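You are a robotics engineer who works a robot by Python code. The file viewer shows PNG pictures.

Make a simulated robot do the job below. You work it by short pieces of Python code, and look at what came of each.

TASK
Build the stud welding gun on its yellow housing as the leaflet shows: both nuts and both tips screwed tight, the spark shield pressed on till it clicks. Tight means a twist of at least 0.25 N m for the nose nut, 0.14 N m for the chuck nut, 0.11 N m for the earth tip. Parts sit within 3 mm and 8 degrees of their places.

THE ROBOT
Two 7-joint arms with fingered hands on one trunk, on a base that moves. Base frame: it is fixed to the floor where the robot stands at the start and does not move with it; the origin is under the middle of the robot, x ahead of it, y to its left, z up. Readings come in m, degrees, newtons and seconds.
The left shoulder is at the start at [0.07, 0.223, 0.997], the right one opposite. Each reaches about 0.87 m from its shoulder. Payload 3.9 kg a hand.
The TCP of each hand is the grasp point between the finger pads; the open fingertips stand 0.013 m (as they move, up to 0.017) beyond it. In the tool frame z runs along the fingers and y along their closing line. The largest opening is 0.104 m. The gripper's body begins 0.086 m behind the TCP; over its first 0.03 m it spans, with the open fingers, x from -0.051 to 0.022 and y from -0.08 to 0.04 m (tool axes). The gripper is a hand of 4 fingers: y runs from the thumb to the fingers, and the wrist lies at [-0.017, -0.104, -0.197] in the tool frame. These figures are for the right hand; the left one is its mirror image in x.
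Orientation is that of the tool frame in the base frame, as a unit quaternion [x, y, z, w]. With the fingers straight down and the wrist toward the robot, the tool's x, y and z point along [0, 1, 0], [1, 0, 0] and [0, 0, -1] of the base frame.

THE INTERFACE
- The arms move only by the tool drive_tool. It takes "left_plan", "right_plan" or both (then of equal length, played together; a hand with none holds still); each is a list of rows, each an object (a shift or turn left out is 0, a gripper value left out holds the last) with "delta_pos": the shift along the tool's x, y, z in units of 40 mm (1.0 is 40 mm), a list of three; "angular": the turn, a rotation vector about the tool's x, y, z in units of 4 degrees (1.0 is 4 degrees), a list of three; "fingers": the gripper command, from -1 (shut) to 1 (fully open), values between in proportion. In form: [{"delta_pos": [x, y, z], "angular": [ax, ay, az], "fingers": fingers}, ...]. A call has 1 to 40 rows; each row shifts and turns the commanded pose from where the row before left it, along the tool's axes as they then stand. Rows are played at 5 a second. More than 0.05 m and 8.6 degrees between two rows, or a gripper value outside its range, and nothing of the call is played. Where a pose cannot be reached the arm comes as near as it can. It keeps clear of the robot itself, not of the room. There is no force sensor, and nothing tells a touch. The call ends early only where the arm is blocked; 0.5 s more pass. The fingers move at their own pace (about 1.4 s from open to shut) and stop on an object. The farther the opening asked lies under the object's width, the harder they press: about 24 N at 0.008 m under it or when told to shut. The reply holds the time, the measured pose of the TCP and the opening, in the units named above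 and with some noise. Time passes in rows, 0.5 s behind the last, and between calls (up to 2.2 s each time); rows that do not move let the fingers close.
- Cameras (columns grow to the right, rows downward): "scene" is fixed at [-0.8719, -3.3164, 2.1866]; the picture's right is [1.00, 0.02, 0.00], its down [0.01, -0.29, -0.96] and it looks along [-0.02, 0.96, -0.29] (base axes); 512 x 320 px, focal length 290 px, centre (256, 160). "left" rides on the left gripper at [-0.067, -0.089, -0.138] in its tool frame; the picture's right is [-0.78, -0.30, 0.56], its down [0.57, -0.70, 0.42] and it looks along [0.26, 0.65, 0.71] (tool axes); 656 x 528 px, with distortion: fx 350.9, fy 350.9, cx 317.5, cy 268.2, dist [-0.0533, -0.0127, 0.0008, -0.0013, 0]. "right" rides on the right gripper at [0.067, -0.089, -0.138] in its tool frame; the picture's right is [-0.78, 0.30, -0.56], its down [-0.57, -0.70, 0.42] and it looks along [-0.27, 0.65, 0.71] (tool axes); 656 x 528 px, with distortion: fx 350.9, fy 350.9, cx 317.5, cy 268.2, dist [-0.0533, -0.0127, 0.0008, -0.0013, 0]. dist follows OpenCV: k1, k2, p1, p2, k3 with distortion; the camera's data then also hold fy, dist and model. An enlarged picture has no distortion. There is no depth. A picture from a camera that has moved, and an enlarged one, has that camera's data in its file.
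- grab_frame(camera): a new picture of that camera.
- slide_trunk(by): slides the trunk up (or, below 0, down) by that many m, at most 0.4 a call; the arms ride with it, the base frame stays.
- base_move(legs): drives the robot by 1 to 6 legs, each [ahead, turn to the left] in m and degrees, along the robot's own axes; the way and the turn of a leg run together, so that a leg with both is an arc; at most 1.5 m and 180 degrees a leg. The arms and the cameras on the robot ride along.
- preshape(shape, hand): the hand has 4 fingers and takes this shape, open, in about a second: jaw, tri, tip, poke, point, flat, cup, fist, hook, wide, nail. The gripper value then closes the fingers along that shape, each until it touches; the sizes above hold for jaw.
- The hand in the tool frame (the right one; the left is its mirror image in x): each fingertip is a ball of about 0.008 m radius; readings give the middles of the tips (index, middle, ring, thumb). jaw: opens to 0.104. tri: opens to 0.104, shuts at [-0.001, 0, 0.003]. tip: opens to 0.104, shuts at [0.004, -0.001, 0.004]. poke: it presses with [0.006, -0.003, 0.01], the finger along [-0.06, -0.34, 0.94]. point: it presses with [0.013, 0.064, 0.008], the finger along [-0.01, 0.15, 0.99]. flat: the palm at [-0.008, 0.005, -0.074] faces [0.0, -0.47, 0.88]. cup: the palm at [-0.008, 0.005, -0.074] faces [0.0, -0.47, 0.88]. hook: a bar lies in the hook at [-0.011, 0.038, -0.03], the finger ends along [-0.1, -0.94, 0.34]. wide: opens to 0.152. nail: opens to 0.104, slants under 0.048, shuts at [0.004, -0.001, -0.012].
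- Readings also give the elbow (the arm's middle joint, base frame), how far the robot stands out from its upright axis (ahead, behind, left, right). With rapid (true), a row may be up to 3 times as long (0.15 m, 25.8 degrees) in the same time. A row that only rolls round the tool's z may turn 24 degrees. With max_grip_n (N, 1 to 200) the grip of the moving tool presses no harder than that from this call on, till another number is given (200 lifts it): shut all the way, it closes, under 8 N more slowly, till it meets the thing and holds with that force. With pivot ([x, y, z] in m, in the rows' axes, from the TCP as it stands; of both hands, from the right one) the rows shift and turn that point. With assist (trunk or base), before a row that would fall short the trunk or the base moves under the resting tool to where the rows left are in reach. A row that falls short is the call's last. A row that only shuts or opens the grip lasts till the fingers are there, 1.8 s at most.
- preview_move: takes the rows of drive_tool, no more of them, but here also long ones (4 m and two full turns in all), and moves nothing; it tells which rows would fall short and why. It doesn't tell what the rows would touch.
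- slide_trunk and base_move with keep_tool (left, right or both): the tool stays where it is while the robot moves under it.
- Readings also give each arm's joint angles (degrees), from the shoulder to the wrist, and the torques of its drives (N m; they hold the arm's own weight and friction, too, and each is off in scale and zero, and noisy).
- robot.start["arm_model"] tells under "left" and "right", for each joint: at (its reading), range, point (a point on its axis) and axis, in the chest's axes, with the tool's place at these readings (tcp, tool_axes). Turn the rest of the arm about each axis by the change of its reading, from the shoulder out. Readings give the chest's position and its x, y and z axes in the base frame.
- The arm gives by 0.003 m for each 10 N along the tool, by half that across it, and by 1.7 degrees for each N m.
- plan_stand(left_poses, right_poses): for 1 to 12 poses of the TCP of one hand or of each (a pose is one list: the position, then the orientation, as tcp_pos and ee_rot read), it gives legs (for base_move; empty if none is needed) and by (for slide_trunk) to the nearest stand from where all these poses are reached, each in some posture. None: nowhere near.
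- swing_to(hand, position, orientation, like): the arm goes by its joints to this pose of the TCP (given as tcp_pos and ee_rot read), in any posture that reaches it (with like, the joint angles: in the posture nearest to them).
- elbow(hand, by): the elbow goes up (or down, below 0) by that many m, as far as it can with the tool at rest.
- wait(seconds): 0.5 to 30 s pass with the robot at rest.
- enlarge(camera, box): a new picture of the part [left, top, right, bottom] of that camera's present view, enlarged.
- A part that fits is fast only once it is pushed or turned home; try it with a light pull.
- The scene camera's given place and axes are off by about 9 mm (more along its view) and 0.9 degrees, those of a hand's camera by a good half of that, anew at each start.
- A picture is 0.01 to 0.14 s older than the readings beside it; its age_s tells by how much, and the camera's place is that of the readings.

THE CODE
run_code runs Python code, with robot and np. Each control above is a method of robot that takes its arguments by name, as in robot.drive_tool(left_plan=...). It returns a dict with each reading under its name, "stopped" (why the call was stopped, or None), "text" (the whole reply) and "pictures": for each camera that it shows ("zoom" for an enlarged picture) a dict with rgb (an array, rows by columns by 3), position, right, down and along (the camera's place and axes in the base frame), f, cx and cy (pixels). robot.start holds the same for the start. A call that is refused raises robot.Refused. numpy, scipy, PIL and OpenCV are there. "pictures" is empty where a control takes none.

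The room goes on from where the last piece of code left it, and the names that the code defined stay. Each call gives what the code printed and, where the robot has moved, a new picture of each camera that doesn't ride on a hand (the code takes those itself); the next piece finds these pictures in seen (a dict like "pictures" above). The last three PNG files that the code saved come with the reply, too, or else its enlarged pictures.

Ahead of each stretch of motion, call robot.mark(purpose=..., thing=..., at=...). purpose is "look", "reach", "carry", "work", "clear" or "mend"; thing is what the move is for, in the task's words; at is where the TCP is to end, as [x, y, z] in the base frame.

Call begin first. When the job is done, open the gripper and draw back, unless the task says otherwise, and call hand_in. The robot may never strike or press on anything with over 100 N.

Request:
begin()

```text
The code runs in /workdir/runs/start0.
time: 0.0
left_tcp_pos: [0.4857, 0.3608, 1.2265]
left_ee_rot: [0.707, 0.707, 0.0, 0.0]
left_opening: 0.1038
left_shape: jaw
left_fingertips: [[-0.0116, 0.0594, 0.0024], [0.0108, 0.0596, 0.0036], [0.0347, 0.0603, 0.0005], [-0.0007, -0.0603, 0.001]]
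left_joint angles: [-0.4, 137.1, 36.2, 81.4, 127.2, -85.3, 18.9]
left_joint torques: [7.95, 8.44, 4.46, -5.38, -1.07, 0.73, 0.16]
left_elbow: [0.0945, 0.4072, 1.2226]
right_tcp_pos: [0.4658, -0.0446, 1.1401]
right_ee_rot: [0.707, 0.707, 0.0, 0.001]
right_opening: 0.1036
right_shape: jaw
right_fingertips: [[0.0123, 0.0586, 0.003], [-0.0107, 0.0599, 0.004], [-0.0355, 0.0593, 0.0005], [-0.0003, -0.0598, 0.0015]]
right_joint angles: [106.0, 55.6, -44.5, 92.2, -97.9, 110.9, -123.2]
right_joint torques: [14.46, 4.57, 8.55, -0.95, 0.02, -0.84, -0.06]
right_elbow: [0.3124, -0.3445, 1.153]
trunk travel left (down, up): [-0.45, 0.49]
robot x, y, heading: [0.0032, -0.0005, -0.0]
stands out: [0.563, 0.238, 0.484, 0.424]
chest position: [0.0007, 0.0006, 0.9975]
chest axes: [[1.0, 0.0, -0.0002], [0.0, 1.0, -0.0001], [0.0002, 0.0001, 1.0]]
at 0 s; pictures: scene
```

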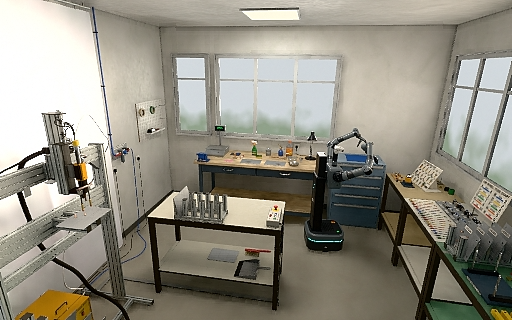

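```python
from PIL import Image
import cv2, json
print(robot.start.keys())
print(robot.start['arm_model'])
def save(p,name):
    Image.fromarray(p['rgb']).save(name)
r=robot.enlarge(camera='scene',box=[370,130,512,260]); save(r['pictures']['zoom'],'z1.png'); print({k:v for k,v in r['pictures']['zoom'].items() if k!='rgb'}, r['pictures']['zoom']['rgb'].shape)
r=robot.grab_frame(camera='left'); save(r['pictures']['left'],'l.png');print({k:v for k,v in r['pictures']['left'].items() if k!='rgb'})
r=robot.grab_frame(camera='right'); save(r['pictures']['right'],'r.png')
print(r['text'])
```

```text
dict_keys(['stopped', 'text', 'time', 'left_tcp_pos', 'left_ee_rot', 'left_opening', 'left_shape', 'left_fingertips', 'left_joint angles', 'left_joint torques', 'left_elbow', 'right_tcp_pos', 'right_ee_rot', 'right_opening', 'right_shape', 'right_fingertips', 'right_joint angles', 'right_joint torques', 'right_elbow', 'trunk travel left (down, up)', 'robot x, y, heading', 'stands out', 'chest position', 'chest axes', 'pictures', 'arm_model'])
{'left': {'at': [-0.43, 137.1, 36.19, 81.35, 127.17, -85.28, 18.91], 'range': [[-66.0, 170.0], [-23.0, 147.0], [-147.0, 147.0], [2.0, 144.0], [-164.0, 164.0], [-115.0, 115.0], [-172.0, 172.0]], 'point': [[0.0698, 0.1535, 0.0001], [0.0697, 0.223, 0.0001], [0.07, 0.282, 0.0636], [0.0949, 0.407, 0.2237], [0.1789, 0.3937, 0.2983], [0.3808, 0.3769, 0.4266], [0.4139, 0.3769, 0.3827]], 'axis': [[0.0, -0.9553, -0.2956], [1.0, 0.0022, -0.0071], [-0.0037, -0.6807, -0.7326], [0.5852, 0.5926, -0.5535], [-0.8022, 0.3235, -0.5018], [-0.2593, -0.9459, -0.1952], [-0.6019, 0.0002, 0.7986]], 'slides': [False, False, False, False, False, False, False], 'tcp': [0.4852, 0.3601, 0.23], 'tool_axes': [[0.0006, 1.0, 0.0001], [1.0, -0.0006, 0.0001], [0.0001, 0.0001, -1.0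]]}, 'right': {'at': [106.01, 55.65, -44.47, 92.15, -97.88, 110.92, -123.19], 'range': [[-66.0, 170.0], [-23.0, 147.0], [-147.0, 147.0], [2.0, 144.0], [-164.0, 164.0], [-115.0, 115.0], [-172.0, 172.0]], 'point': [[0.0698, -0.1536, 0.0001], [0.0896, -0.2154, 0.0251], [0.1549, -0.2614, 0.059], [0.3138, -0.3461, 0.1561], [0.3576, -0.2757, 0.233], [0.3613, -0.0609, 0.3394], [0.3944, -0.0609, 0.2955]], 'axis': [[0.0, -0.9554, 0.2954], [0.276, -0.284, -0.9183], [0.7526, -0.5304, 0.3902], [-0.6199, -0.371, 0.6914], [0.1935, 0.7817, 0.5929], [-0.6682, 0.5475, -0.5037], [0.6019, 0.0, -0.7986]], 'slides': [False, False, False, False, False, False, False], 'tcp': [0.4658, -0.0441, 0.1429], 'tool_axes': [[0.0001, 1.0, 0.0001], [1.0, -0.0001, 0.0001], [0.0001, 0.0001, -1.0]]}}
{'position': array([-0.8719, -3.3164,  2.1866]), 'right': array([0.9998, 0.0187, 0.    ]), 'down': array([ 0.0054, -0.2883, -0.9575]), 'along': array([-0.0179,  0.9574, -0.2883]), 'f': 712.8, 'cx': -118.2, 'cy': 73.8, 'age_s': 0.096} (320, 512, 3)
{'position': array([0.3971, 0.2917, 1.3647]), 'right': array([-0.2975, -0.7754, -0.557 ]), 'down': array([-0.7002,  0.5738, -0.4248]), 'along': array([ 0.649 ,  0.2636, -0.7137]), 'f': 350.9, 'cx': 317.5, 'cy': 268.2, 'fy': 350.9, 'dist': array([-0.0533, -0.0127,  0.0008, -0.0013,  0.    ]), 'model': 'radial', 'age_s': 0.045}
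taken
at 0 s; pictures: z1.png, l.png, r.png
```

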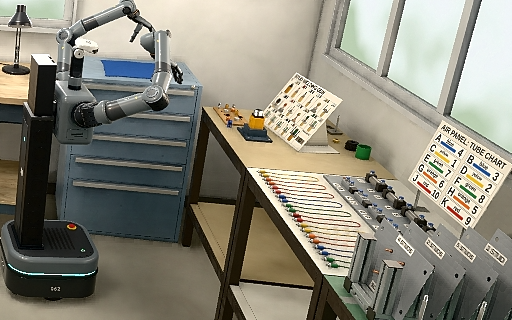

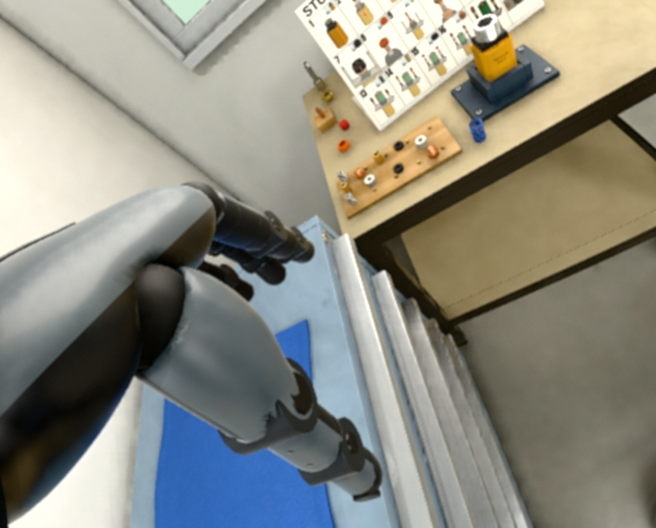

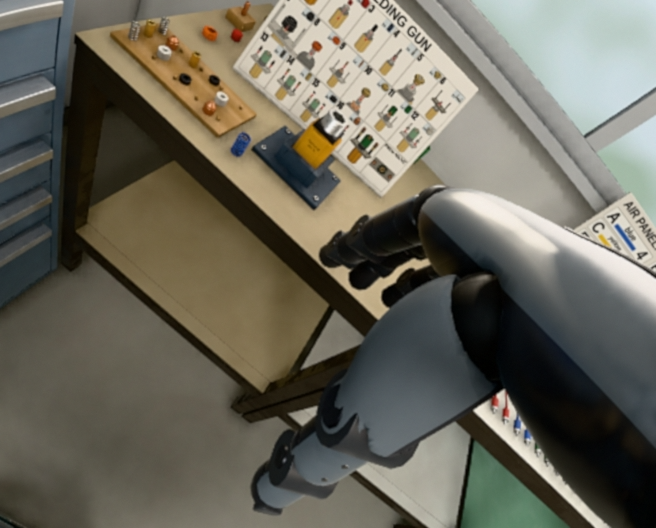

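```python
r=robot.enlarge(camera='right',box=[225,0,485,210]); save(r['pictures']['zoom'],'z1.png'); print(r['pictures']['zoom']['rgb'].shape)
r=robot.enlarge(camera='right',box=[100,0,270,160]); save(r['pictures']['zoom'],'z2.png')
r=robot.enlarge(camera='left',box=[300,70,500,230]); save(r['pictures']['zoom'],'z3.png')
```

```text
(527, 656, 3)
at 0 s; pictures: z1.png, z2.png, z3.png
```

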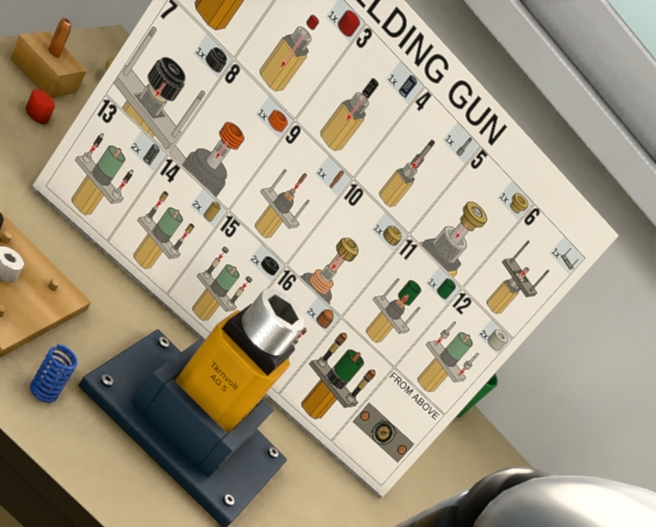

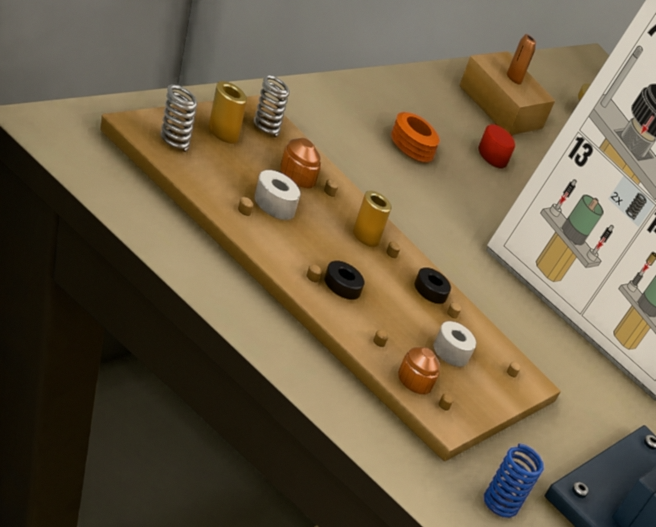

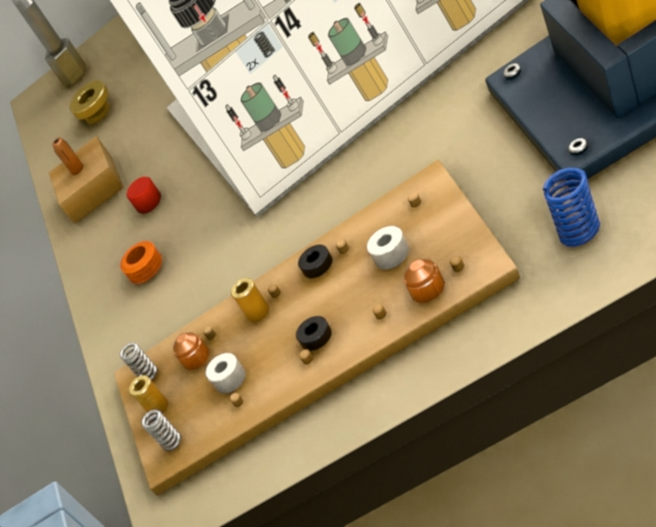

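```python
def zoom(cam,box,name=None):
    r=robot.enlarge(camera=cam,box=[int(b) for b in box]); p=r['pictures']['zoom']
    if name: save(p,name)
    return p
def ray(p,u,v):
    if 'dist' in p and p.get('dist') is not None:
        K=np.array([[p['f'],0,p['cx']],[0,p.get('fy',p['f']),p['cy']],[0,0,1]])
        x,y=cv2.undistortPoints(np.array([[[u,v]]],float),K,np.array(p['dist'])).ravel()
    else:
        x=(u-p['cx'])/p['f']; y=(v-p['cy'])/p['f']
    d=x*np.array(p['right'])+y*np.array(p['down'])+np.array(p['along'])
    return np.array(p['position']),d/np.linalg.norm(d)
def proj(p,X):
    X=np.atleast_2d(np.array(X,float))-p['position']
    c=np.stack([X@p['right'],X@p['down'],X@p['along']],-1)
    x=c[:,0]/c[:,2]; y=c[:,1]/c[:,2]
    if 'dist' in p and p.get('dist') is not None:
        k1,k2,p1,p2,k3=p['dist']; r2=x*x+y*y
        f=1+k1*r2+k2*r2*r2+k3*r2**3
        x,y=x*f+2*p1*x*y+p2*(r2+2*x*x), y*f+p1*(r2+2*y*y)+2*p2*x*y
    return np.stack([p['f']*x+p['cx'],p.get('fy',p['f'])*y+p['cy']],-1)
def tri(rays):
    A=np.zeros((3,3));b=np.zeros(3)
    for o,d in rays:
        M=np.eye(3)-np.outer(d,d);A+=M;b+=M@o
    X=np.linalg.solve(A,b)
    return X,[np.linalg.norm(np.cross(X-o,d)) for o,d in rays]
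def onz(p,u,v,z):
    o,d=ray(p,u,v); return o+d*(z-o[2])/d[2]
zr=zoom('right',[100,0,270,160]); zl=zoom('left',[300,70,500,230])
pairs={'red':((497,137),(143,187)),'orange':((419,125),(139,256)),'chucktip':((528,37),(59,142)),'brassA':((377,199),(243,286)),'blackA':((344,273),(313,327)),'boardc':((559,396),(440,161)),'boardd':((447,459),(519,275)),'boarde':((103,128),(157,492)),'leafBL':((488,245),(256,213)),'spring':((526,455),(566,181)),'screw':((580,488),(577,145))}
for k,(a,b) in pairs.items():
    X,e=tri([ray(zr,*a),ray(zl,*b)]); print(k,X.round(4),np.round(e,4))
zoom('left',[280,0,400,110],'z1.png'); zoom('scene',[385,150,470,205],'z2.png'); zoom('left',[430,0,570,130],'z3.png')
```

```text
red [1.1883 0.2606 0.8622] [0.004 0.004]
orange [1.1275 0.2936 0.8594] [0.0021 0.0021]
chucktip [1.2653 0.2912 0.898 ] [0.0029 0.0029]
brassA [0.9916 0.2521 0.8816] [0.0034 0.0034]
blackA [0.9353 0.2345 0.8658] [0.0039 0.0039]
boardc [1.0061 0.1061 0.8475] [0.0039 0.0039]
boardd [0.885  0.1268 0.8449] [0.0032 0.0032]
boarde [0.9247 0.3752 0.8449] [0.0033 0.0033]
leafBL [1.091  0.2098 0.8468] [0.0031 0.0031]
spring [0.8798 0.0888 0.8882] [0.003 0.003]
screw [0.9279 0.0569 0.8582] [0.0037 0.0037]
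at 0 s; pictures: z1.png, z2.png, z3.png
```

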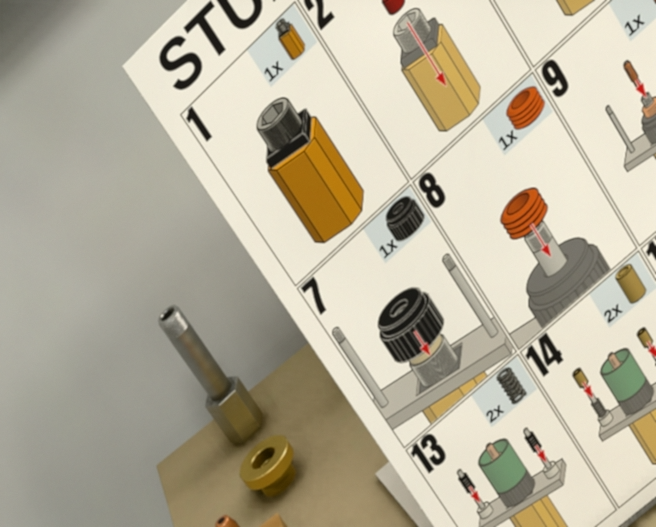

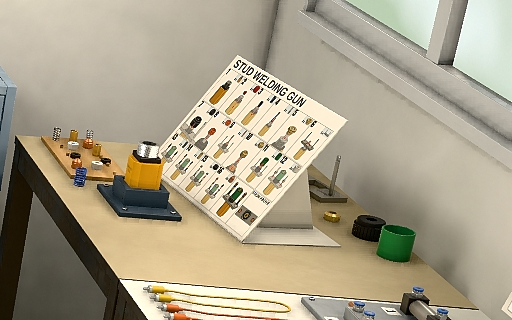

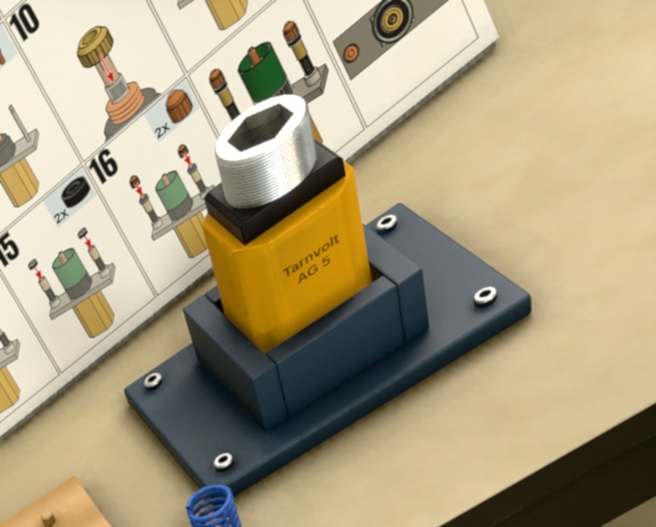

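```python
R0=robot.grab_frame(camera='right')['pictures']['right']; L0=robot.grab_frame(camera='left')['pictures']['left']
def tiles(cam,box,w=110,h=88):
    out=[]
    xs=np.arange(box[0],box[2]-w*0.2,w*0.85); ys=np.arange(box[1],box[3]-h*0.2,h*0.85)
    for y in ys:
        for x in xs:
            x_=min(x,656-w); y_=min(y,528-h)
            out.append(zoom(cam,[x_,y_,x_+w,y_+h]))
    return out
def warp_plane(pics,O,ex,ey,W,H,res):
    gx,gy=np.meshgrid(np.arange(W)*res,np.arange(H)*res)
    P=O+gx[...,None]*ex+gy[...,None]*ey
    acc=np.zeros((H,W,3));wt=np.zeros((H,W))
    for p in pics:
        uv=proj(p,P.reshape(-1,3)).reshape(H,W,2).astype(np.float32)
        im=cv2.remap(p['rgb'],uv[...,0],uv[...,1],cv2.INTER_CUBIC)
        h,w=p['rgb'].shape[:2]
        m=np.minimum(np.minimum(uv[...,0],w-1-uv[...,0]),np.minimum(uv[...,1],h-1-uv[...,1])).clip(0,None)**3
        acc+=im*m[...,None];wt+=m
    return (acc/np.maximum(wt,1e-9)[...,None]).astype(np.uint8)
zr1=zoom('right',[225,0,485,210])
BL=tri([ray(zr,488,245),ray(zl,256,213)])[0]
zl3=zoom('left',[430,0,570,130])
BR,e=tri([ray(zr1,383,495),ray(zl3,498,38)]); print(BR,e)
zs=zoom('scene',[385,150,470,205])
zl1=zoom('left',[280,0,400,110])
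TL,e=tri([ray(zl1,123,66),ray(zs,237,56)]);print(TL,e)
TR,e=tri([ray(zr1,617,236),ray(zs,348,120)]);print(TR,e)
print(tri([ray(zr1,383,495),ray(zs,241,241)]))
TR_=tiles('right',[225,0,490,210]); TL_=tiles('left',[285,0,560,135])
print(len(TR_),len(TL_))
```

```text
[ 1.08242477 -0.22048223  0.84574765] [np.float64(0.0025246010798751963), np.float64(0.0025246010798753464)]
[1.17882321 0.21343797 1.13707993] [np.float64(0.0035392474695362017), np.float64(0.0035392474695362347)]
[ 1.16926757 -0.20353075  1.12966568] [np.float64(0.006931363655679914), np.float64(0.006931363655679529)]
(array([ 1.01341388, -0.1967727 ,  0.88279955]), [np.float64(0.002240650134955913), np.float64(0.0022406501349556793)])
9 6
at 0 s; pictures: 031_zoom.png, 032_zoom.png, 033_zoom.png
```

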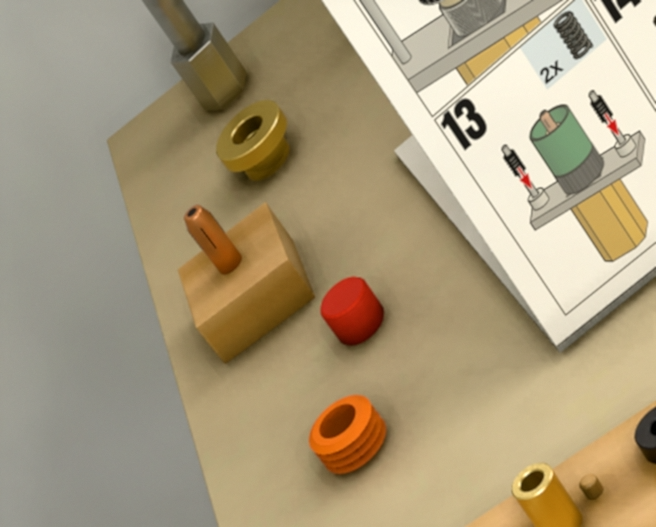

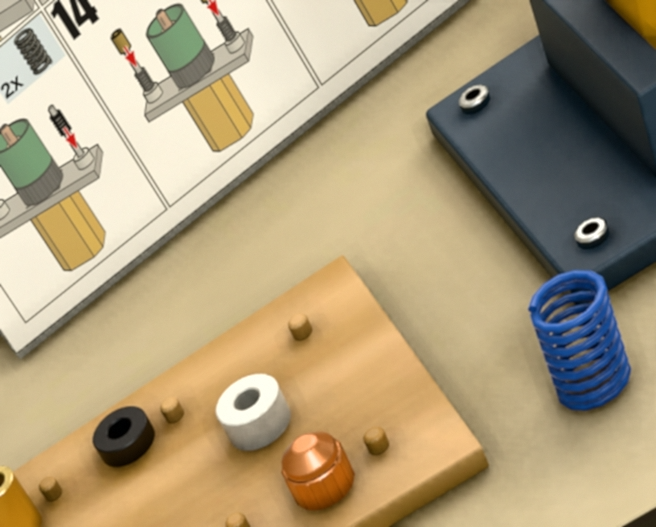

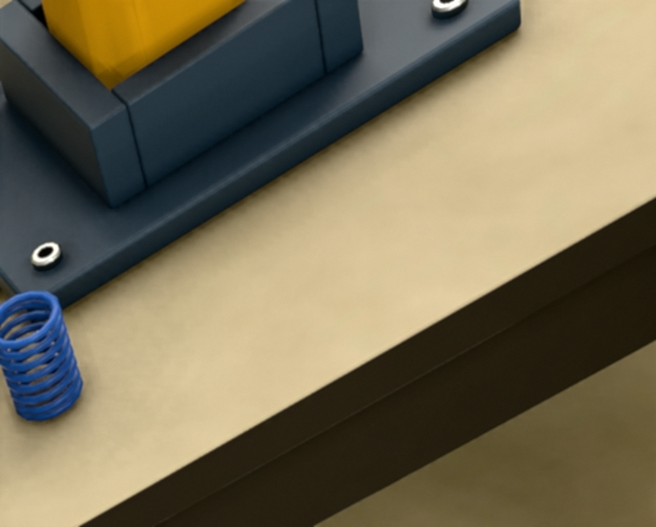

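```python
ex=(BR-BL)/np.linalg.norm(BR-BL); up=TL-BL; up-=ex*(up@ex); Hh=np.linalg.norm(up); up/=Hh
O=BL+up*(Hh+0.01)-ex*0.01
res=0.00028
W=int(0.46/res);H=int((Hh+0.02)/res)
a=warp_plane(TR_,O,ex,-up,W,H,res); Image.fromarray(a).save('leafR.png')
b=warp_plane(TL_,O,ex,-up,W,H,res); Image.fromarray(b).save('leafL.png')
print(a.shape)
```

```text
(1154, 1642, 3)
at 0 s; pictures: leafR.png, leafL.png
```

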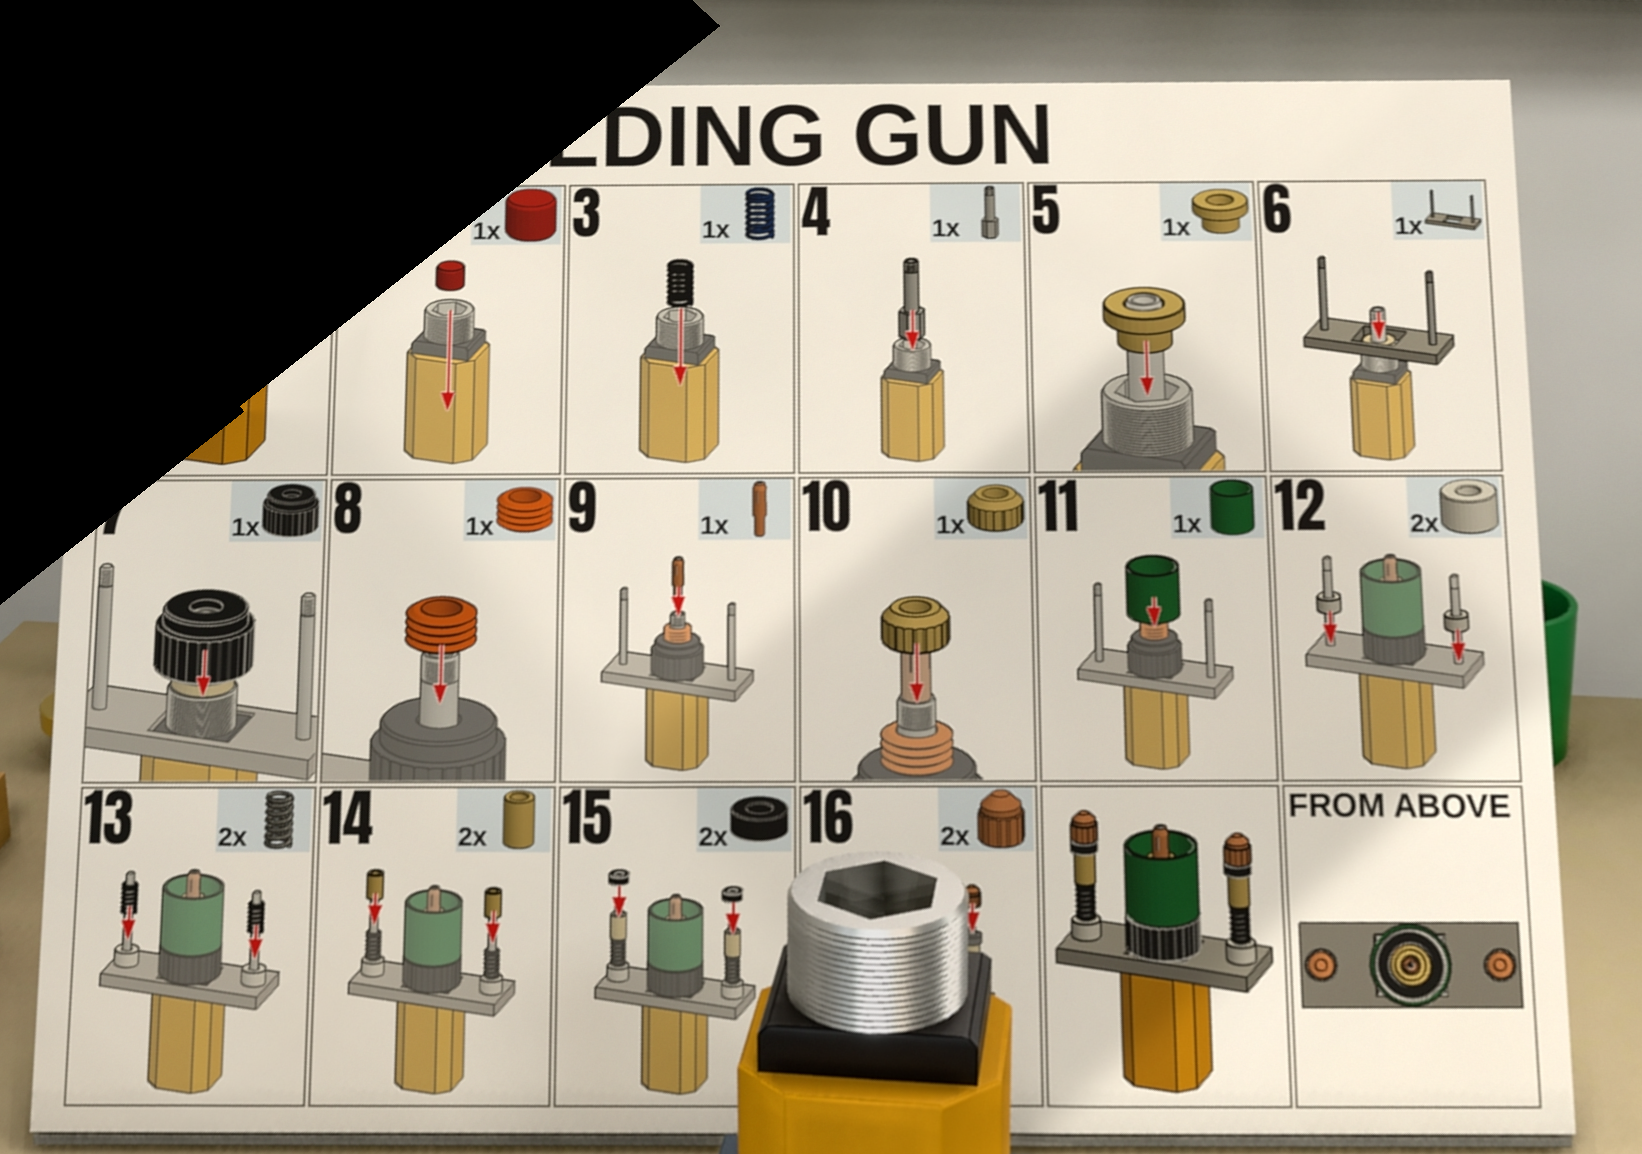

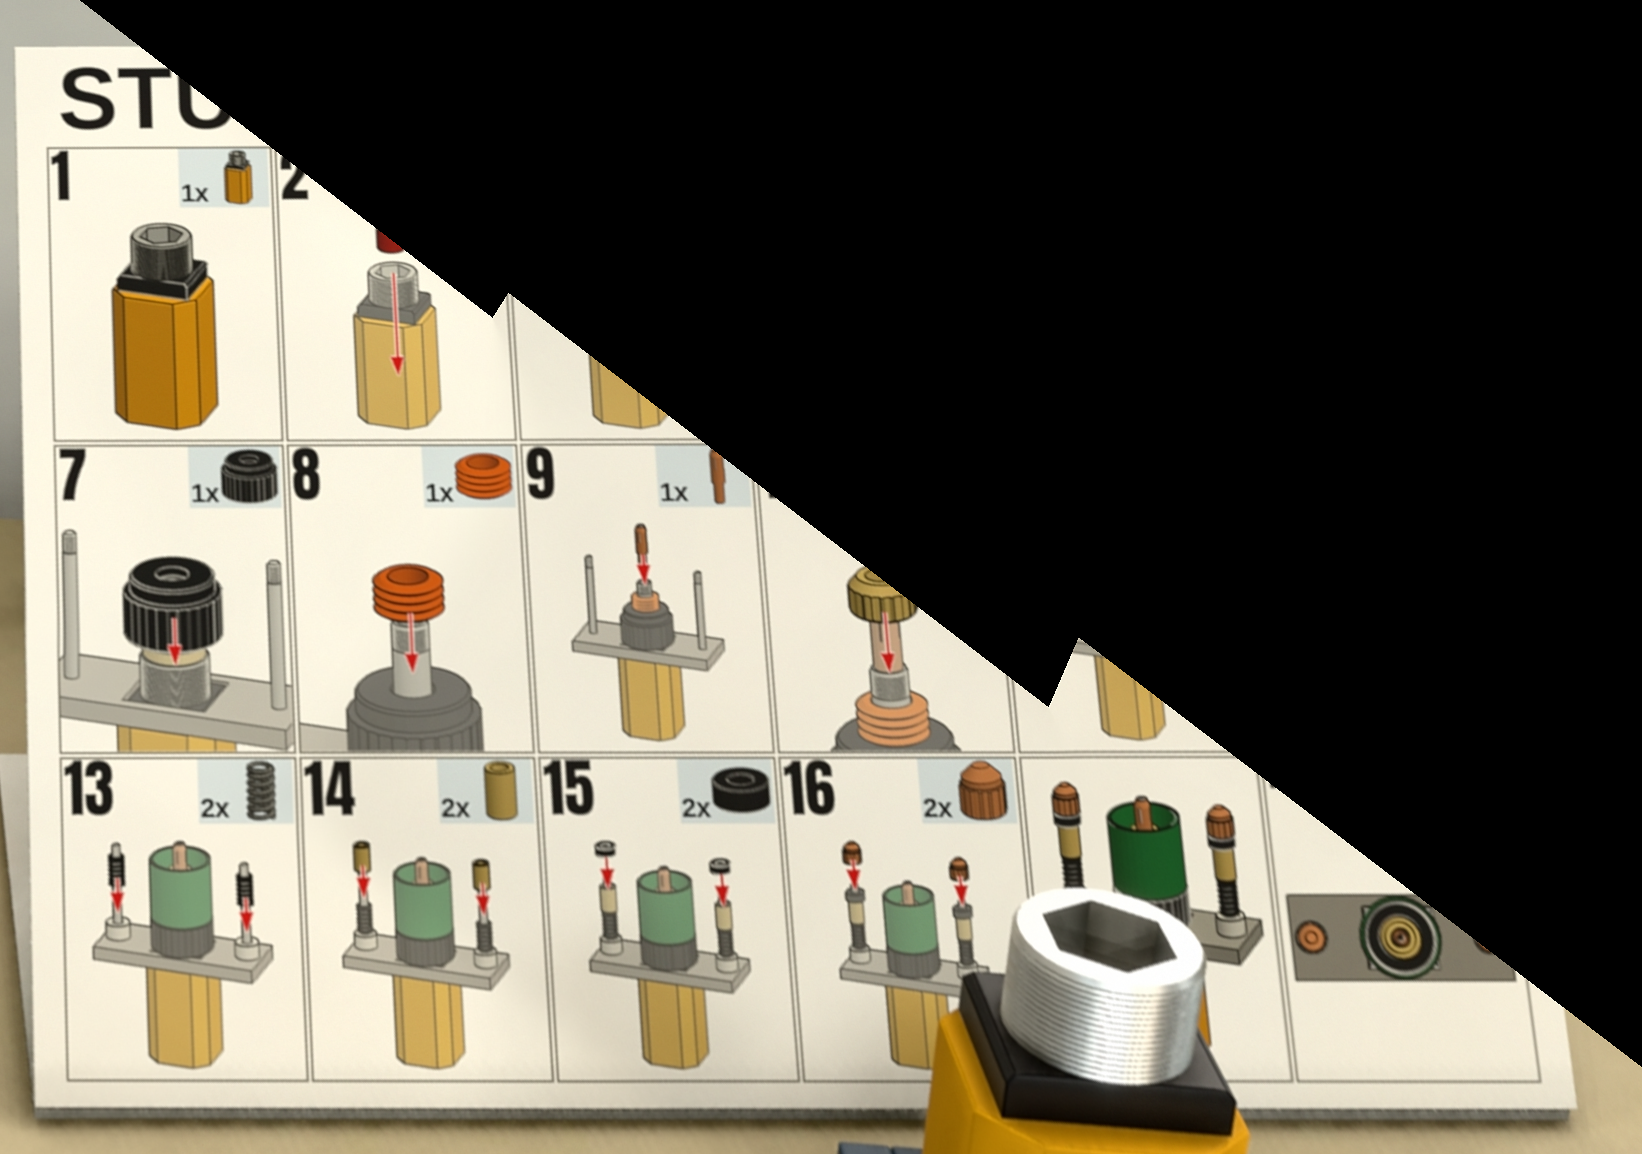

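```python
for i in range(4):
    r=robot.grab_frame(camera='right'); p=r['pictures']['right']; print(p['position'],p['along'],[k for k in r.keys()])
a=warp_plane([L0],np.array([1.5,0.8,0.84]),np.array([0,-1.,0]),np.array([-1.,0,0]),1000,800,0.0015)
b=warp_plane([R0],np.array([1.5,0.8,0.84]),np.array([0,-1.,0]),np.array([-1.,0,0]),1000,800,0.0015)
Image.fromarray(np.vstack([a[:600],b[:600]])).save('top.png')
zb=zoom('scene',[290,180,400,260],'z1.png')
zs2=zoom('scene',[415,165,465,200],'z2.png')
```

```text
[0.3772 0.0234 1.2773] [ 0.6482 -0.2666 -0.7133] ['stopped', 'text', 'taken', 'pictures']
[0.3772 0.0234 1.2773] [ 0.6482 -0.2666 -0.7133] ['stopped', 'text', 'taken', 'pictures']
[0.3772 0.0234 1.2773] [ 0.6482 -0.2666 -0.7133] ['stopped', 'text', 'taken', 'pictures']
[0.3772 0.0234 1.2773] [ 0.6482 -0.2666 -0.7133] ['stopped', 'text', 'taken', 'pictures']
at 0 s; pictures: top.png, z1.png, z2.png
```

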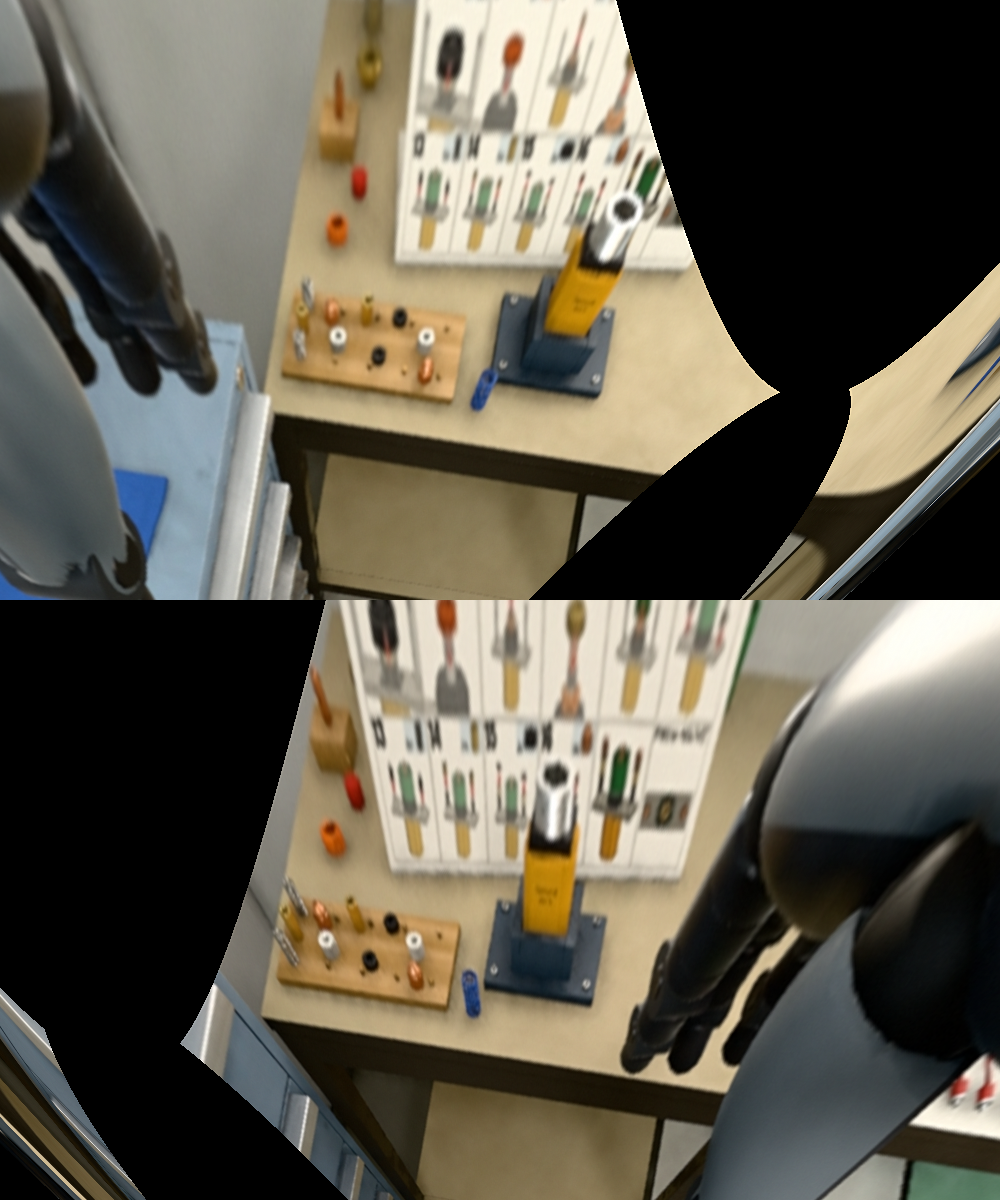

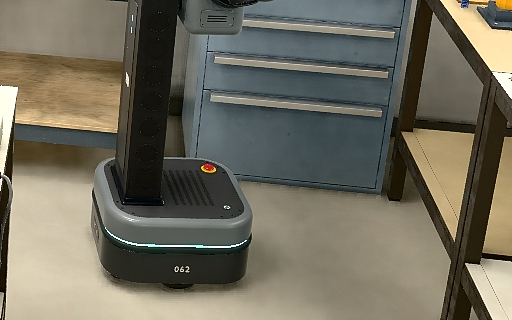

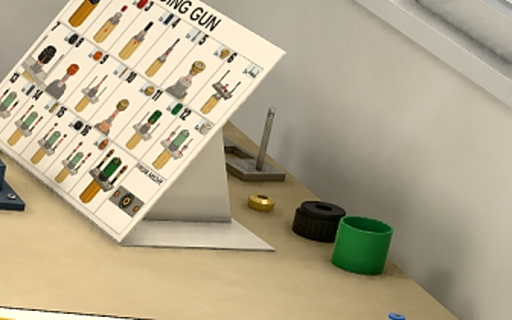

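```python
from scipy.spatial.transform import Rotation as Rot
from scipy.optimize import least_squares
ZT=0.84
# shared points (zs picture)
sh=[(tri([ray(zr,526,455),ray(zl,566,181)])[0],(80,169)),(tri([ray(zr1,281,311),ray(zl3,262,127)])[0],(149,145)),(BR,(241,243)),(tri([ray(zr,103,128),ray(zl,157,492)])[0],(41,139))]
for X,uv in sh: print(X.round(3),proj(zs,X).round(1),uv)
def corr(p,w):
    q=dict(p);R=Rot.from_rotvec(w).as_matrix()
    for k in('right','down','along'): q[k]=R@p[k]
    return q
s=least_squares(lambda w:np.concatenate([(proj(corr(zs,w),X)[0]-uv) for X,uv in sh]+[w*100]),np.zeros(3)); print(np.degrees(s.x),s.fun.round(1)); wS=s.x
c2=corr(zs2,wS); c1=corr(zs,wS); cb=corr(zb,wS)
for k,uv in {'shield':(360,264),'nose':(318,232),'chucknut':(261,206),'plate_c1':(285,180),'plate_c2':(243,181),'leg':(259,172),'leafBR':(120,244),'leaffoot':(275,250),'leafback':(231,220),'tableback':(460,318),'tb2':(300,191)}.items(): print(k,onz(c2,*uv,ZT).round(3))
for k,uv in {'baseFR':(245,280),'baseBR':(100,275),'cabL':(195,178),'cabR':(381,192),'legtable':(395,200),'leg2':(455,318)}.items(): print(k,onz(cb,*uv,0.03).round(3))
print(onz(L0,315,215,0.95),onz(L0,315,215,1.0),onz(L0,315,215,0.9))
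print('piston',onz(zl1,243,430,ZT),'bush',onz(zl1,277,485,ZT), 'corner',onz(zl1,157,467,ZT))
```

```text
[0.88  0.089 0.888] [[106.9 184.9]] (80, 169)
[ 0.963 -0.017  0.982] [[177.8 161.2]] (149, 145)
[ 1.082 -0.22   0.846] [[280.4 262.4]] (241, 243)
[0.925 0.375 0.845] [[ 66.2 157.9]] (41, 139)
[-1.02174447 -1.09862121 -0.42573757] [-2.4 -2.4 -0.8 -0.8  5.5  2.8 -2.8  0.2 -1.8 -1.9 -0.7]
shield [ 1.367 -0.237  0.84 ]
nose [ 1.376 -0.137  0.84 ]
chucknut [ 1.352 -0.054  0.84 ]
plate_c1 [1.44  0.041 0.84 ]
plate_c2 [1.379 0.034 0.84 ]
leg [1.421 0.068 0.84 ]
leafBR [ 1.091 -0.191  0.84 ]
leaffoot [ 1.283 -0.199  0.84 ]
leafback [ 1.283 -0.104  0.84 ]
tableback [ 1.39  -0.392  0.84 ]
tb2 [1.437 0.002 0.84 ]
baseFR [ 0.212 -0.201  0.03 ]
baseBR [-0.24  -0.192  0.03 ]
cabL [0.198 0.414 0.03 ]
cabR [0.846 0.346 0.03 ]
legtable [0.875 0.294 0.03 ]
leg2 [ 0.793 -0.367  0.03 ]
[0.88391418 0.40865857 0.95      ] [0.82521944 0.39455698 1.        ] [0.94260893 0.42276016 0.9       ]
piston [1.45704959 0.24432597 0.84      ] bush [1.36981608 0.25019102 0.84      ] corner [1.50342254 0.30526137 0.84      ]
at 0 s; pictures: none, as the robot has not moved
```

```python
th=np.radians(-9.0); TO=np.array([0.878,0.40,0]); TU=np.array([np.cos(th),np.sin(th),0]); TV=np.array([-np.sin(th),np.cos(th),0])
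def T2B(u,v,z=0): return TO+u*TU+v*TV+np.array([0,0,z])
def B2T(X): X=np.array(X,float); return np.array([(X-TO)@TU,(X-TO)@TV,X[2]])
RD=np.array([[0,1,0],[1,0,0],[0,0,-1.]]).T
def Rz(a): return Rot.from_euler('z',a,degrees=True).as_matrix()
def Ry(a): return Rot.from_euler('y',a,degrees=True).as_matrix()
def Rx(a): return Rot.from_euler('x',a,degrees=True).as_matrix()
def ori(yaw,tilt=0,side=0):
    # yaw: direction of tool y (0 = +x). tilt>0: fingers point more ahead (wrist lower/back)
    return Rz(yaw)@Ry(-tilt)@Rx(side)@RD
def quat(R): return Rot.from_matrix(R).as_quat().tolist()
for nm,X in {'piston':[1.457,0.244,0.93],'bush':[1.37,0.25,0.855],'plate':[1.41,0.1,0.85],'nose':[1.376,-0.137,0.86],'housing':[0.963,-0.017,1.0]}.items():
    for h in('left','right'):
        try:
            r=robot.plan_stand(**{h+'_poses':[X+quat(ori(-9))]}); print(nm,B2T(X).round(3),h,r['text'].replace('\n',' | '))
        except Exception as e: print(nm,h,e)
im=cb['rgb'].copy()
for z in (0.05,0.2,0.3):
    pts=[[-.238,-.23,z],[.238,-.23,z],[.238,.23,z],[-.238,.23,z]]
    cv2.polylines(im,[proj(cb,pts).astype(np.int32)],True,(255,0,0),1)
Image.fromarray(im).resize((1024,640)).save('z1.png')
zc=zoom('scene',[320,145,400,195],'z2.png'); cc=corr(zc,wS)
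```

```text
piston [ 0.596 -0.064  0.93 ] left legs: None | by: None
piston [ 0.596 -0.064  0.93 ] right legs: [[0.0, 15.9], [0.546, 0.0], [0.0, 74.1]] | by: 0.1
bush [ 0.509 -0.071  0.855] left legs: [[0.0, 15.9], [0.546, 0.0], [0.0, -105.9]] | by: 0.0
bush [ 0.509 -0.071  0.855] right legs: [[0.0, 15.9], [0.546, 0.0], [0.0, 74.1]] | by: 0.0
plate [ 0.572 -0.213  0.85 ] left legs: [[0.0, 15.9], [0.546, 0.0], [0.0, -105.9]] | by: 0.0
plate [ 0.572 -0.213  0.85 ] right legs: [[0.525, 0.0], [0.0, 90.0]] | by: 0.0
nose [ 0.576 -0.452  0.86 ] left legs: [[0.525, 0.0], [0.0, -90.0]] | by: 0.0
nose [ 0.576 -0.452  0.86 ] right legs: [[0.0, -9.5], [0.4562, 0.0], [0.0, 69.5]] | by: 0.0
housing [ 0.149 -0.399  1.   ] left legs: [[0.0, -11.3], [0.3824, 0.0], [0.0, 11.3]] | by: 0.0
housing [ 0.149 -0.399  1.   ] right legs: [[0.0, 14.0], [0.3092, 0.0], [0.0, -14.0]] | by: 0.0
at 0 s; pictures: scene, z1.png, z2.png
```

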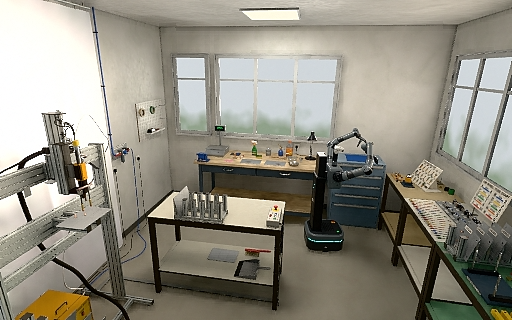

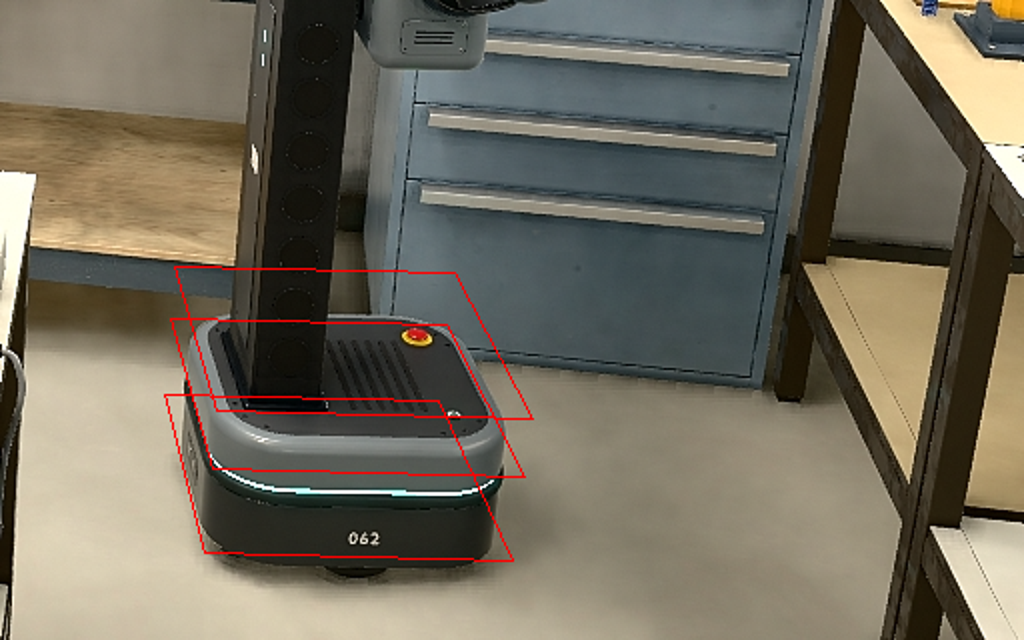

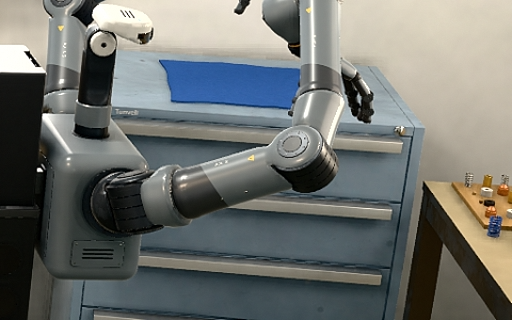

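```python
AM=robot.start['arm_model']
class Arm:
    def __init__(s,h):
        m=AM[h]; s.q0=np.array(m['at']); s.rng=np.array(m['range']); s.P=np.array(m['point']); s.A=np.array(m['axis']); s.A/=np.linalg.norm(s.A,axis=1)[:,None]
        s.tcp=np.array(m['tcp']); U,_,V=np.linalg.svd(np.array(m['tool_axes']).T); s.R=U@V
        s.K=[np.array([[0,-a[2],a[1]],[a[2],0,-a[0]],[-a[1],a[0],0]]) for a in s.A]; s.K2=[k@k for k in s.K]
    def fk(s,q):
        R=np.eye(3);t=np.zeros(3);Ps=[];As=[]
        d=np.radians(q-s.q0)
        for i in range(7):
            Ps.append(R@s.P[i]+t);As.append(R@s.A[i])
            Ri=np.eye(3)+np.sin(d[i])*s.K[i]+(1-np.cos(d[i]))*s.K2[i]
            t=t+R@(s.P[i]-Ri@s.P[i]);R=R@Ri
        return R@s.tcp+t,R@s.R,np.array(Ps),np.array(As)
    def ik(s,p,R,q,it=60,marg=3):
        q=np.array(q,float)
        for _ in range(it):
            p1,R1,Ps,As=s.fk(q)
            M=R@R1.T
            e=np.r_[p-p1,0.25*Rot.from_matrix(M).as_rotvec()]
            if np.linalg.norm(e)<2e-4: return q,True
            J=np.vstack([np.cross(As,p1-Ps).T,0.25*As.T])
            W=np.ones(7)
            for _2 in range(3):
                Jw=J*W
                dq=np.degrees(W*(Jw.T@np.linalg.solve(Jw@Jw.T+2e-4*np.eye(6),e)))
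                bad=((q<=s.rng[:,0]+marg+1e-6)&(dq<0))|((q>=s.rng[:,1]-marg-1e-6)&(dq>0))
                if not bad.any(): break
                W[bad]=0
            m=np.abs(dq).max()
            if m>20: dq*=20/m
            q=np.clip(q+dq,s.rng[:,0]+marg,s.rng[:,1]-marg)
        return q,False
ARM={h:Arm(h) for h in('left','right')}
def chest(bx,by,hd,z): return np.array([bx,by,z]),Rz(hd)
# leaflet point cloud
gs,gt=np.meshgrid(np.linspace(0,1,15),np.linspace(0,1,11))
LEAF=(BL+gs[...,None]*(BR-BL)+gt[...,None]*(TL-BL)).reshape(-1,3)
def segd(P,a,b):
    ab=b-a;t=np.clip((P-a)@ab/(ab@ab),0,1);return np.linalg.norm(P-a-t[:,None]*ab,axis=1).min()
def clear(h,q,C):
    p,R,Ps,As=ARM[h].fk(q); Ps=Ps@C[1].T+C[0]; p=C[1]@p+C[0]; R=C[1]@R
    sx=1 if h=='right' else -1
    cam=p+R@np.array([sx*.067,-.089,-.138])
    d=[segd(LEAF,Ps[1],Ps[3])-.055,segd(LEAF,Ps[3],Ps[5])-.05,segd(LEAF,Ps[5],p+R@[-sx*.015,0,-.07])-.05,segd(LEAF,cam,Ps[6])-.03]
    d.append(min(Ps[3][2],Ps[5][2])-.06-(1.0 if B2T(Ps[3])[1]>-0.07 and B2T(Ps[3])[0]<0.02 else 0.9))
    return min(d)
rng=np.random.default_rng(0)
def best(h,X,R,C,n=10):
    a=ARM[h]; p=C[1].T@(np.array(X)-C[0]); Rl=C[1].T@R; out=[]
    w=p+Rl@np.array([-.017*(1 if h=='right' else -1),-.104,-.197])
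    if np.linalg.norm(w-a.P[1])>0.66: return None
    for i in range(n):
        q,ok=a.ik(p,Rl,rng.uniform(a.rng[:,0]*.7,a.rng[:,1]*.7))
        if ok: out.append((clear(h,q,C),q))
    return max(out,key=lambda t:t[0]) if out else None
import time
parts={'piston':[1.457,0.244,0.93],'bush':[1.37,0.25,0.855],'plate':[1.41,0.1,0.85],'cnut':[1.352,-0.054,0.85],'nose':[1.376,-0.137,0.86],'shield':[1.367,-0.237,0.87]}
t0=time.time()
for (u,v,hd) in [(-0.30,-0.33,45),(-0.30,-0.33,60),(-0.27,-0.31,90)]:
  for z in (1.25,1.35):
    b=T2B(u,v); C=chest(b[0],b[1],hd-9,z); s=f'{u,v,hd,z}: '
    S=C[0]+C[1]@np.array([.07,-.223,0])
    for k,X in parts.items():
        yaw=np.degrees(np.arctan2(X[1]-S[1],X[0]-S[0]))
        o=best('right',X,ori(yaw),C,6); s+=f"{k}:{'--' if o is None else round(o[0],3)} "
    print(s,round(time.time()-t0))
```

```text
(-0.3, -0.33, 45, 1.25): piston:-- bush:-0.035 plate:-0.033 cnut:-0.04 nose:-0.035 shield:-0.034  1
(-0.3, -0.33, 45, 1.35): piston:-- bush:-- plate:-- cnut:-0.033 nose:-0.033 shield:-0.036  2
(-0.3, -0.33, 60, 1.25): piston:0.001 bush:-0.037 plate:-0.04 cnut:-0.032 nose:-0.032 shield:-0.035  2
(-0.3, -0.33, 60, 1.35): piston:-- bush:-0.037 plate:-0.037 cnut:-0.032 nose:-0.029 shield:-0.037  3
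(-0.27, -0.31, 90, 1.25): piston:-0.004 bush:-0.026 plate:-0.034 cnut:-0.033 nose:-0.034 shield:-0.033  4
(-0.27, -0.31, 90, 1.35): piston:0.037 bush:-0.02 plate:-0.033 cnut:-0.037 nose:-0.035 shield:--  4
at 0 s; pictures: none, as the robot has not moved
```

```python
LOG=[]; ST={}
def upd(r):
    for k,v in r.items():
        if k not in('pictures','text'): ST[k]=v
    LOG.append({k:v for k,v in r.items() if k not in('pictures',)})
    if r.get('stopped'): print('STOPPED:',r['stopped'])
    return r
upd(robot.start)
def pose(h): return np.array(ST[h+'_tcp_pos']),Rot.from_quat(ST[h+'_ee_rot']).as_matrix()
TL0=TL_; TR0=TR_
TL0b=tiles('left',[295,100,500,235]); TR0b=tiles('right',[70,0,260,150])
robot.mark(purpose='reach',thing='red buffer (step 2)',at=[1.188,0.26,0.86])
r=upd(robot.slide_trunk(by=0.33)); print(r['text'])
L1=robot.grab_frame(camera='left')['pictures']['left']; R1=robot.grab_frame(camera='right')['pictures']['right']
save(L1,'l.png'); save(R1,'r.png')
```

```text
time: 4.5
left_tcp_pos: [0.4858, 0.3607, 1.5567]
left_ee_rot: [0.707, 0.707, 0.0, 0.0]
left_opening: 0.1038
left_shape: jaw
left_fingertips: [[-0.0116, 0.0594, 0.0024], [0.0108, 0.0596, 0.0036], [0.0347, 0.0603, 0.0005], [-0.0007, -0.0603, 0.001]]
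left_joint angles: [-0.6, 137.3, 36.4, 80.9, 127.3, -85.5, 18.7]
left_joint torques: [7.37, 8.9, 4.78, -5.68, -1.02, 0.61, 0.09]
left_elbow: [0.0962, 0.4034, 1.5474]
right_tcp_pos: [0.4662, -0.0432, 1.4688]
right_ee_rot: [0.707, 0.707, 0.0, 0.001]
right_opening: 0.1036
right_shape: jaw
right_fingertips: [[0.0123, 0.0586, 0.003], [-0.0107, 0.0599, 0.004], [-0.0348, 0.0604, -0.0006], [-0.0003, -0.0598, 0.0015]]
right_joint angles: [106.3, 55.6, -44.6, 91.8, -97.8, 111.0, -123.3]
right_joint torques: [14.69, 3.89, 8.67, -1.18, 0.04, -0.72, -0.09]
right_elbow: [0.3172, -0.3435, 1.4814]
trunk travel left (down, up): [-0.78, 0.16]
robot x, y, heading: [0.0032, -0.0005, -0.0]
stands out: [0.563, 0.238, 0.483, 0.423]
chest position: [0.0, -0.0006, 1.325]
chest axes: [[1.0, 0.0, -0.0004], [0.0, 1.0, 0.0], [0.0004, 0.0, 1.0]]
at 5 s; pictures: scene, l.png, r.png
```

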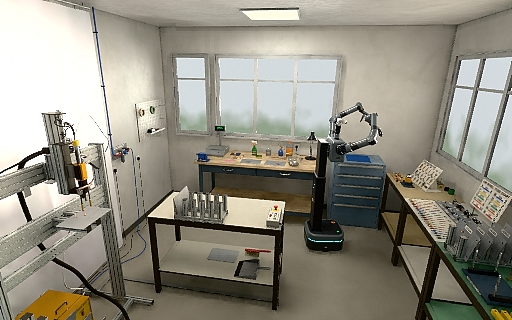

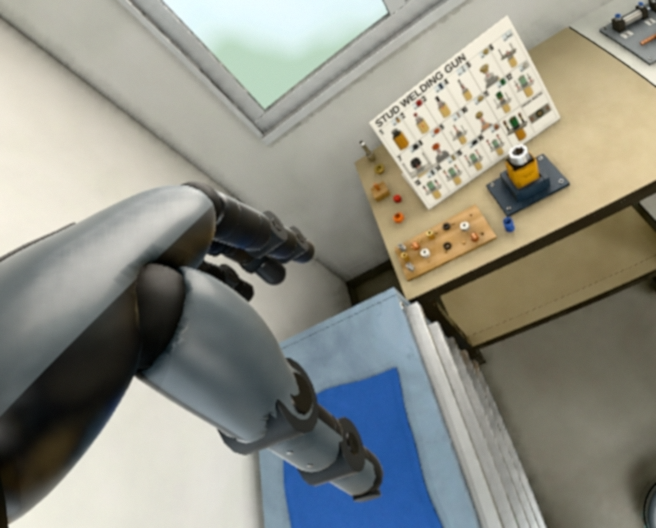

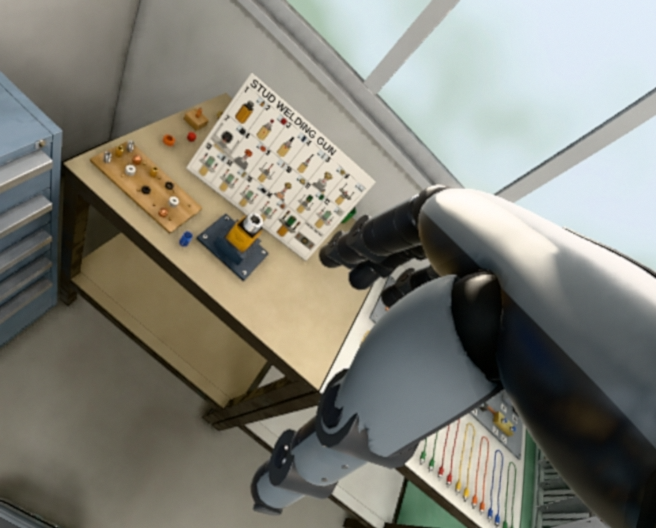

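```python
a1=zoom('left',[340,0,600,210],'z1.png'); a2=zoom('right',[165,60,405,275],'z2.png'); a3=zoom('right',[0,100,160,230],'z3.png')
TL1=tiles('left',[345,0,620,300]); TR1=tiles('right',[50,60,390,290])
def sv(*ims):
    for n,im in ims: Image.fromarray(im).save(n)
sv(('z1.png',a1['rgb']),('z2.png',a2['rgb']),('z3.png',a3['rgb']))
```

```text
at 5 s; pictures: z1.png, z2.png, z3.png
```

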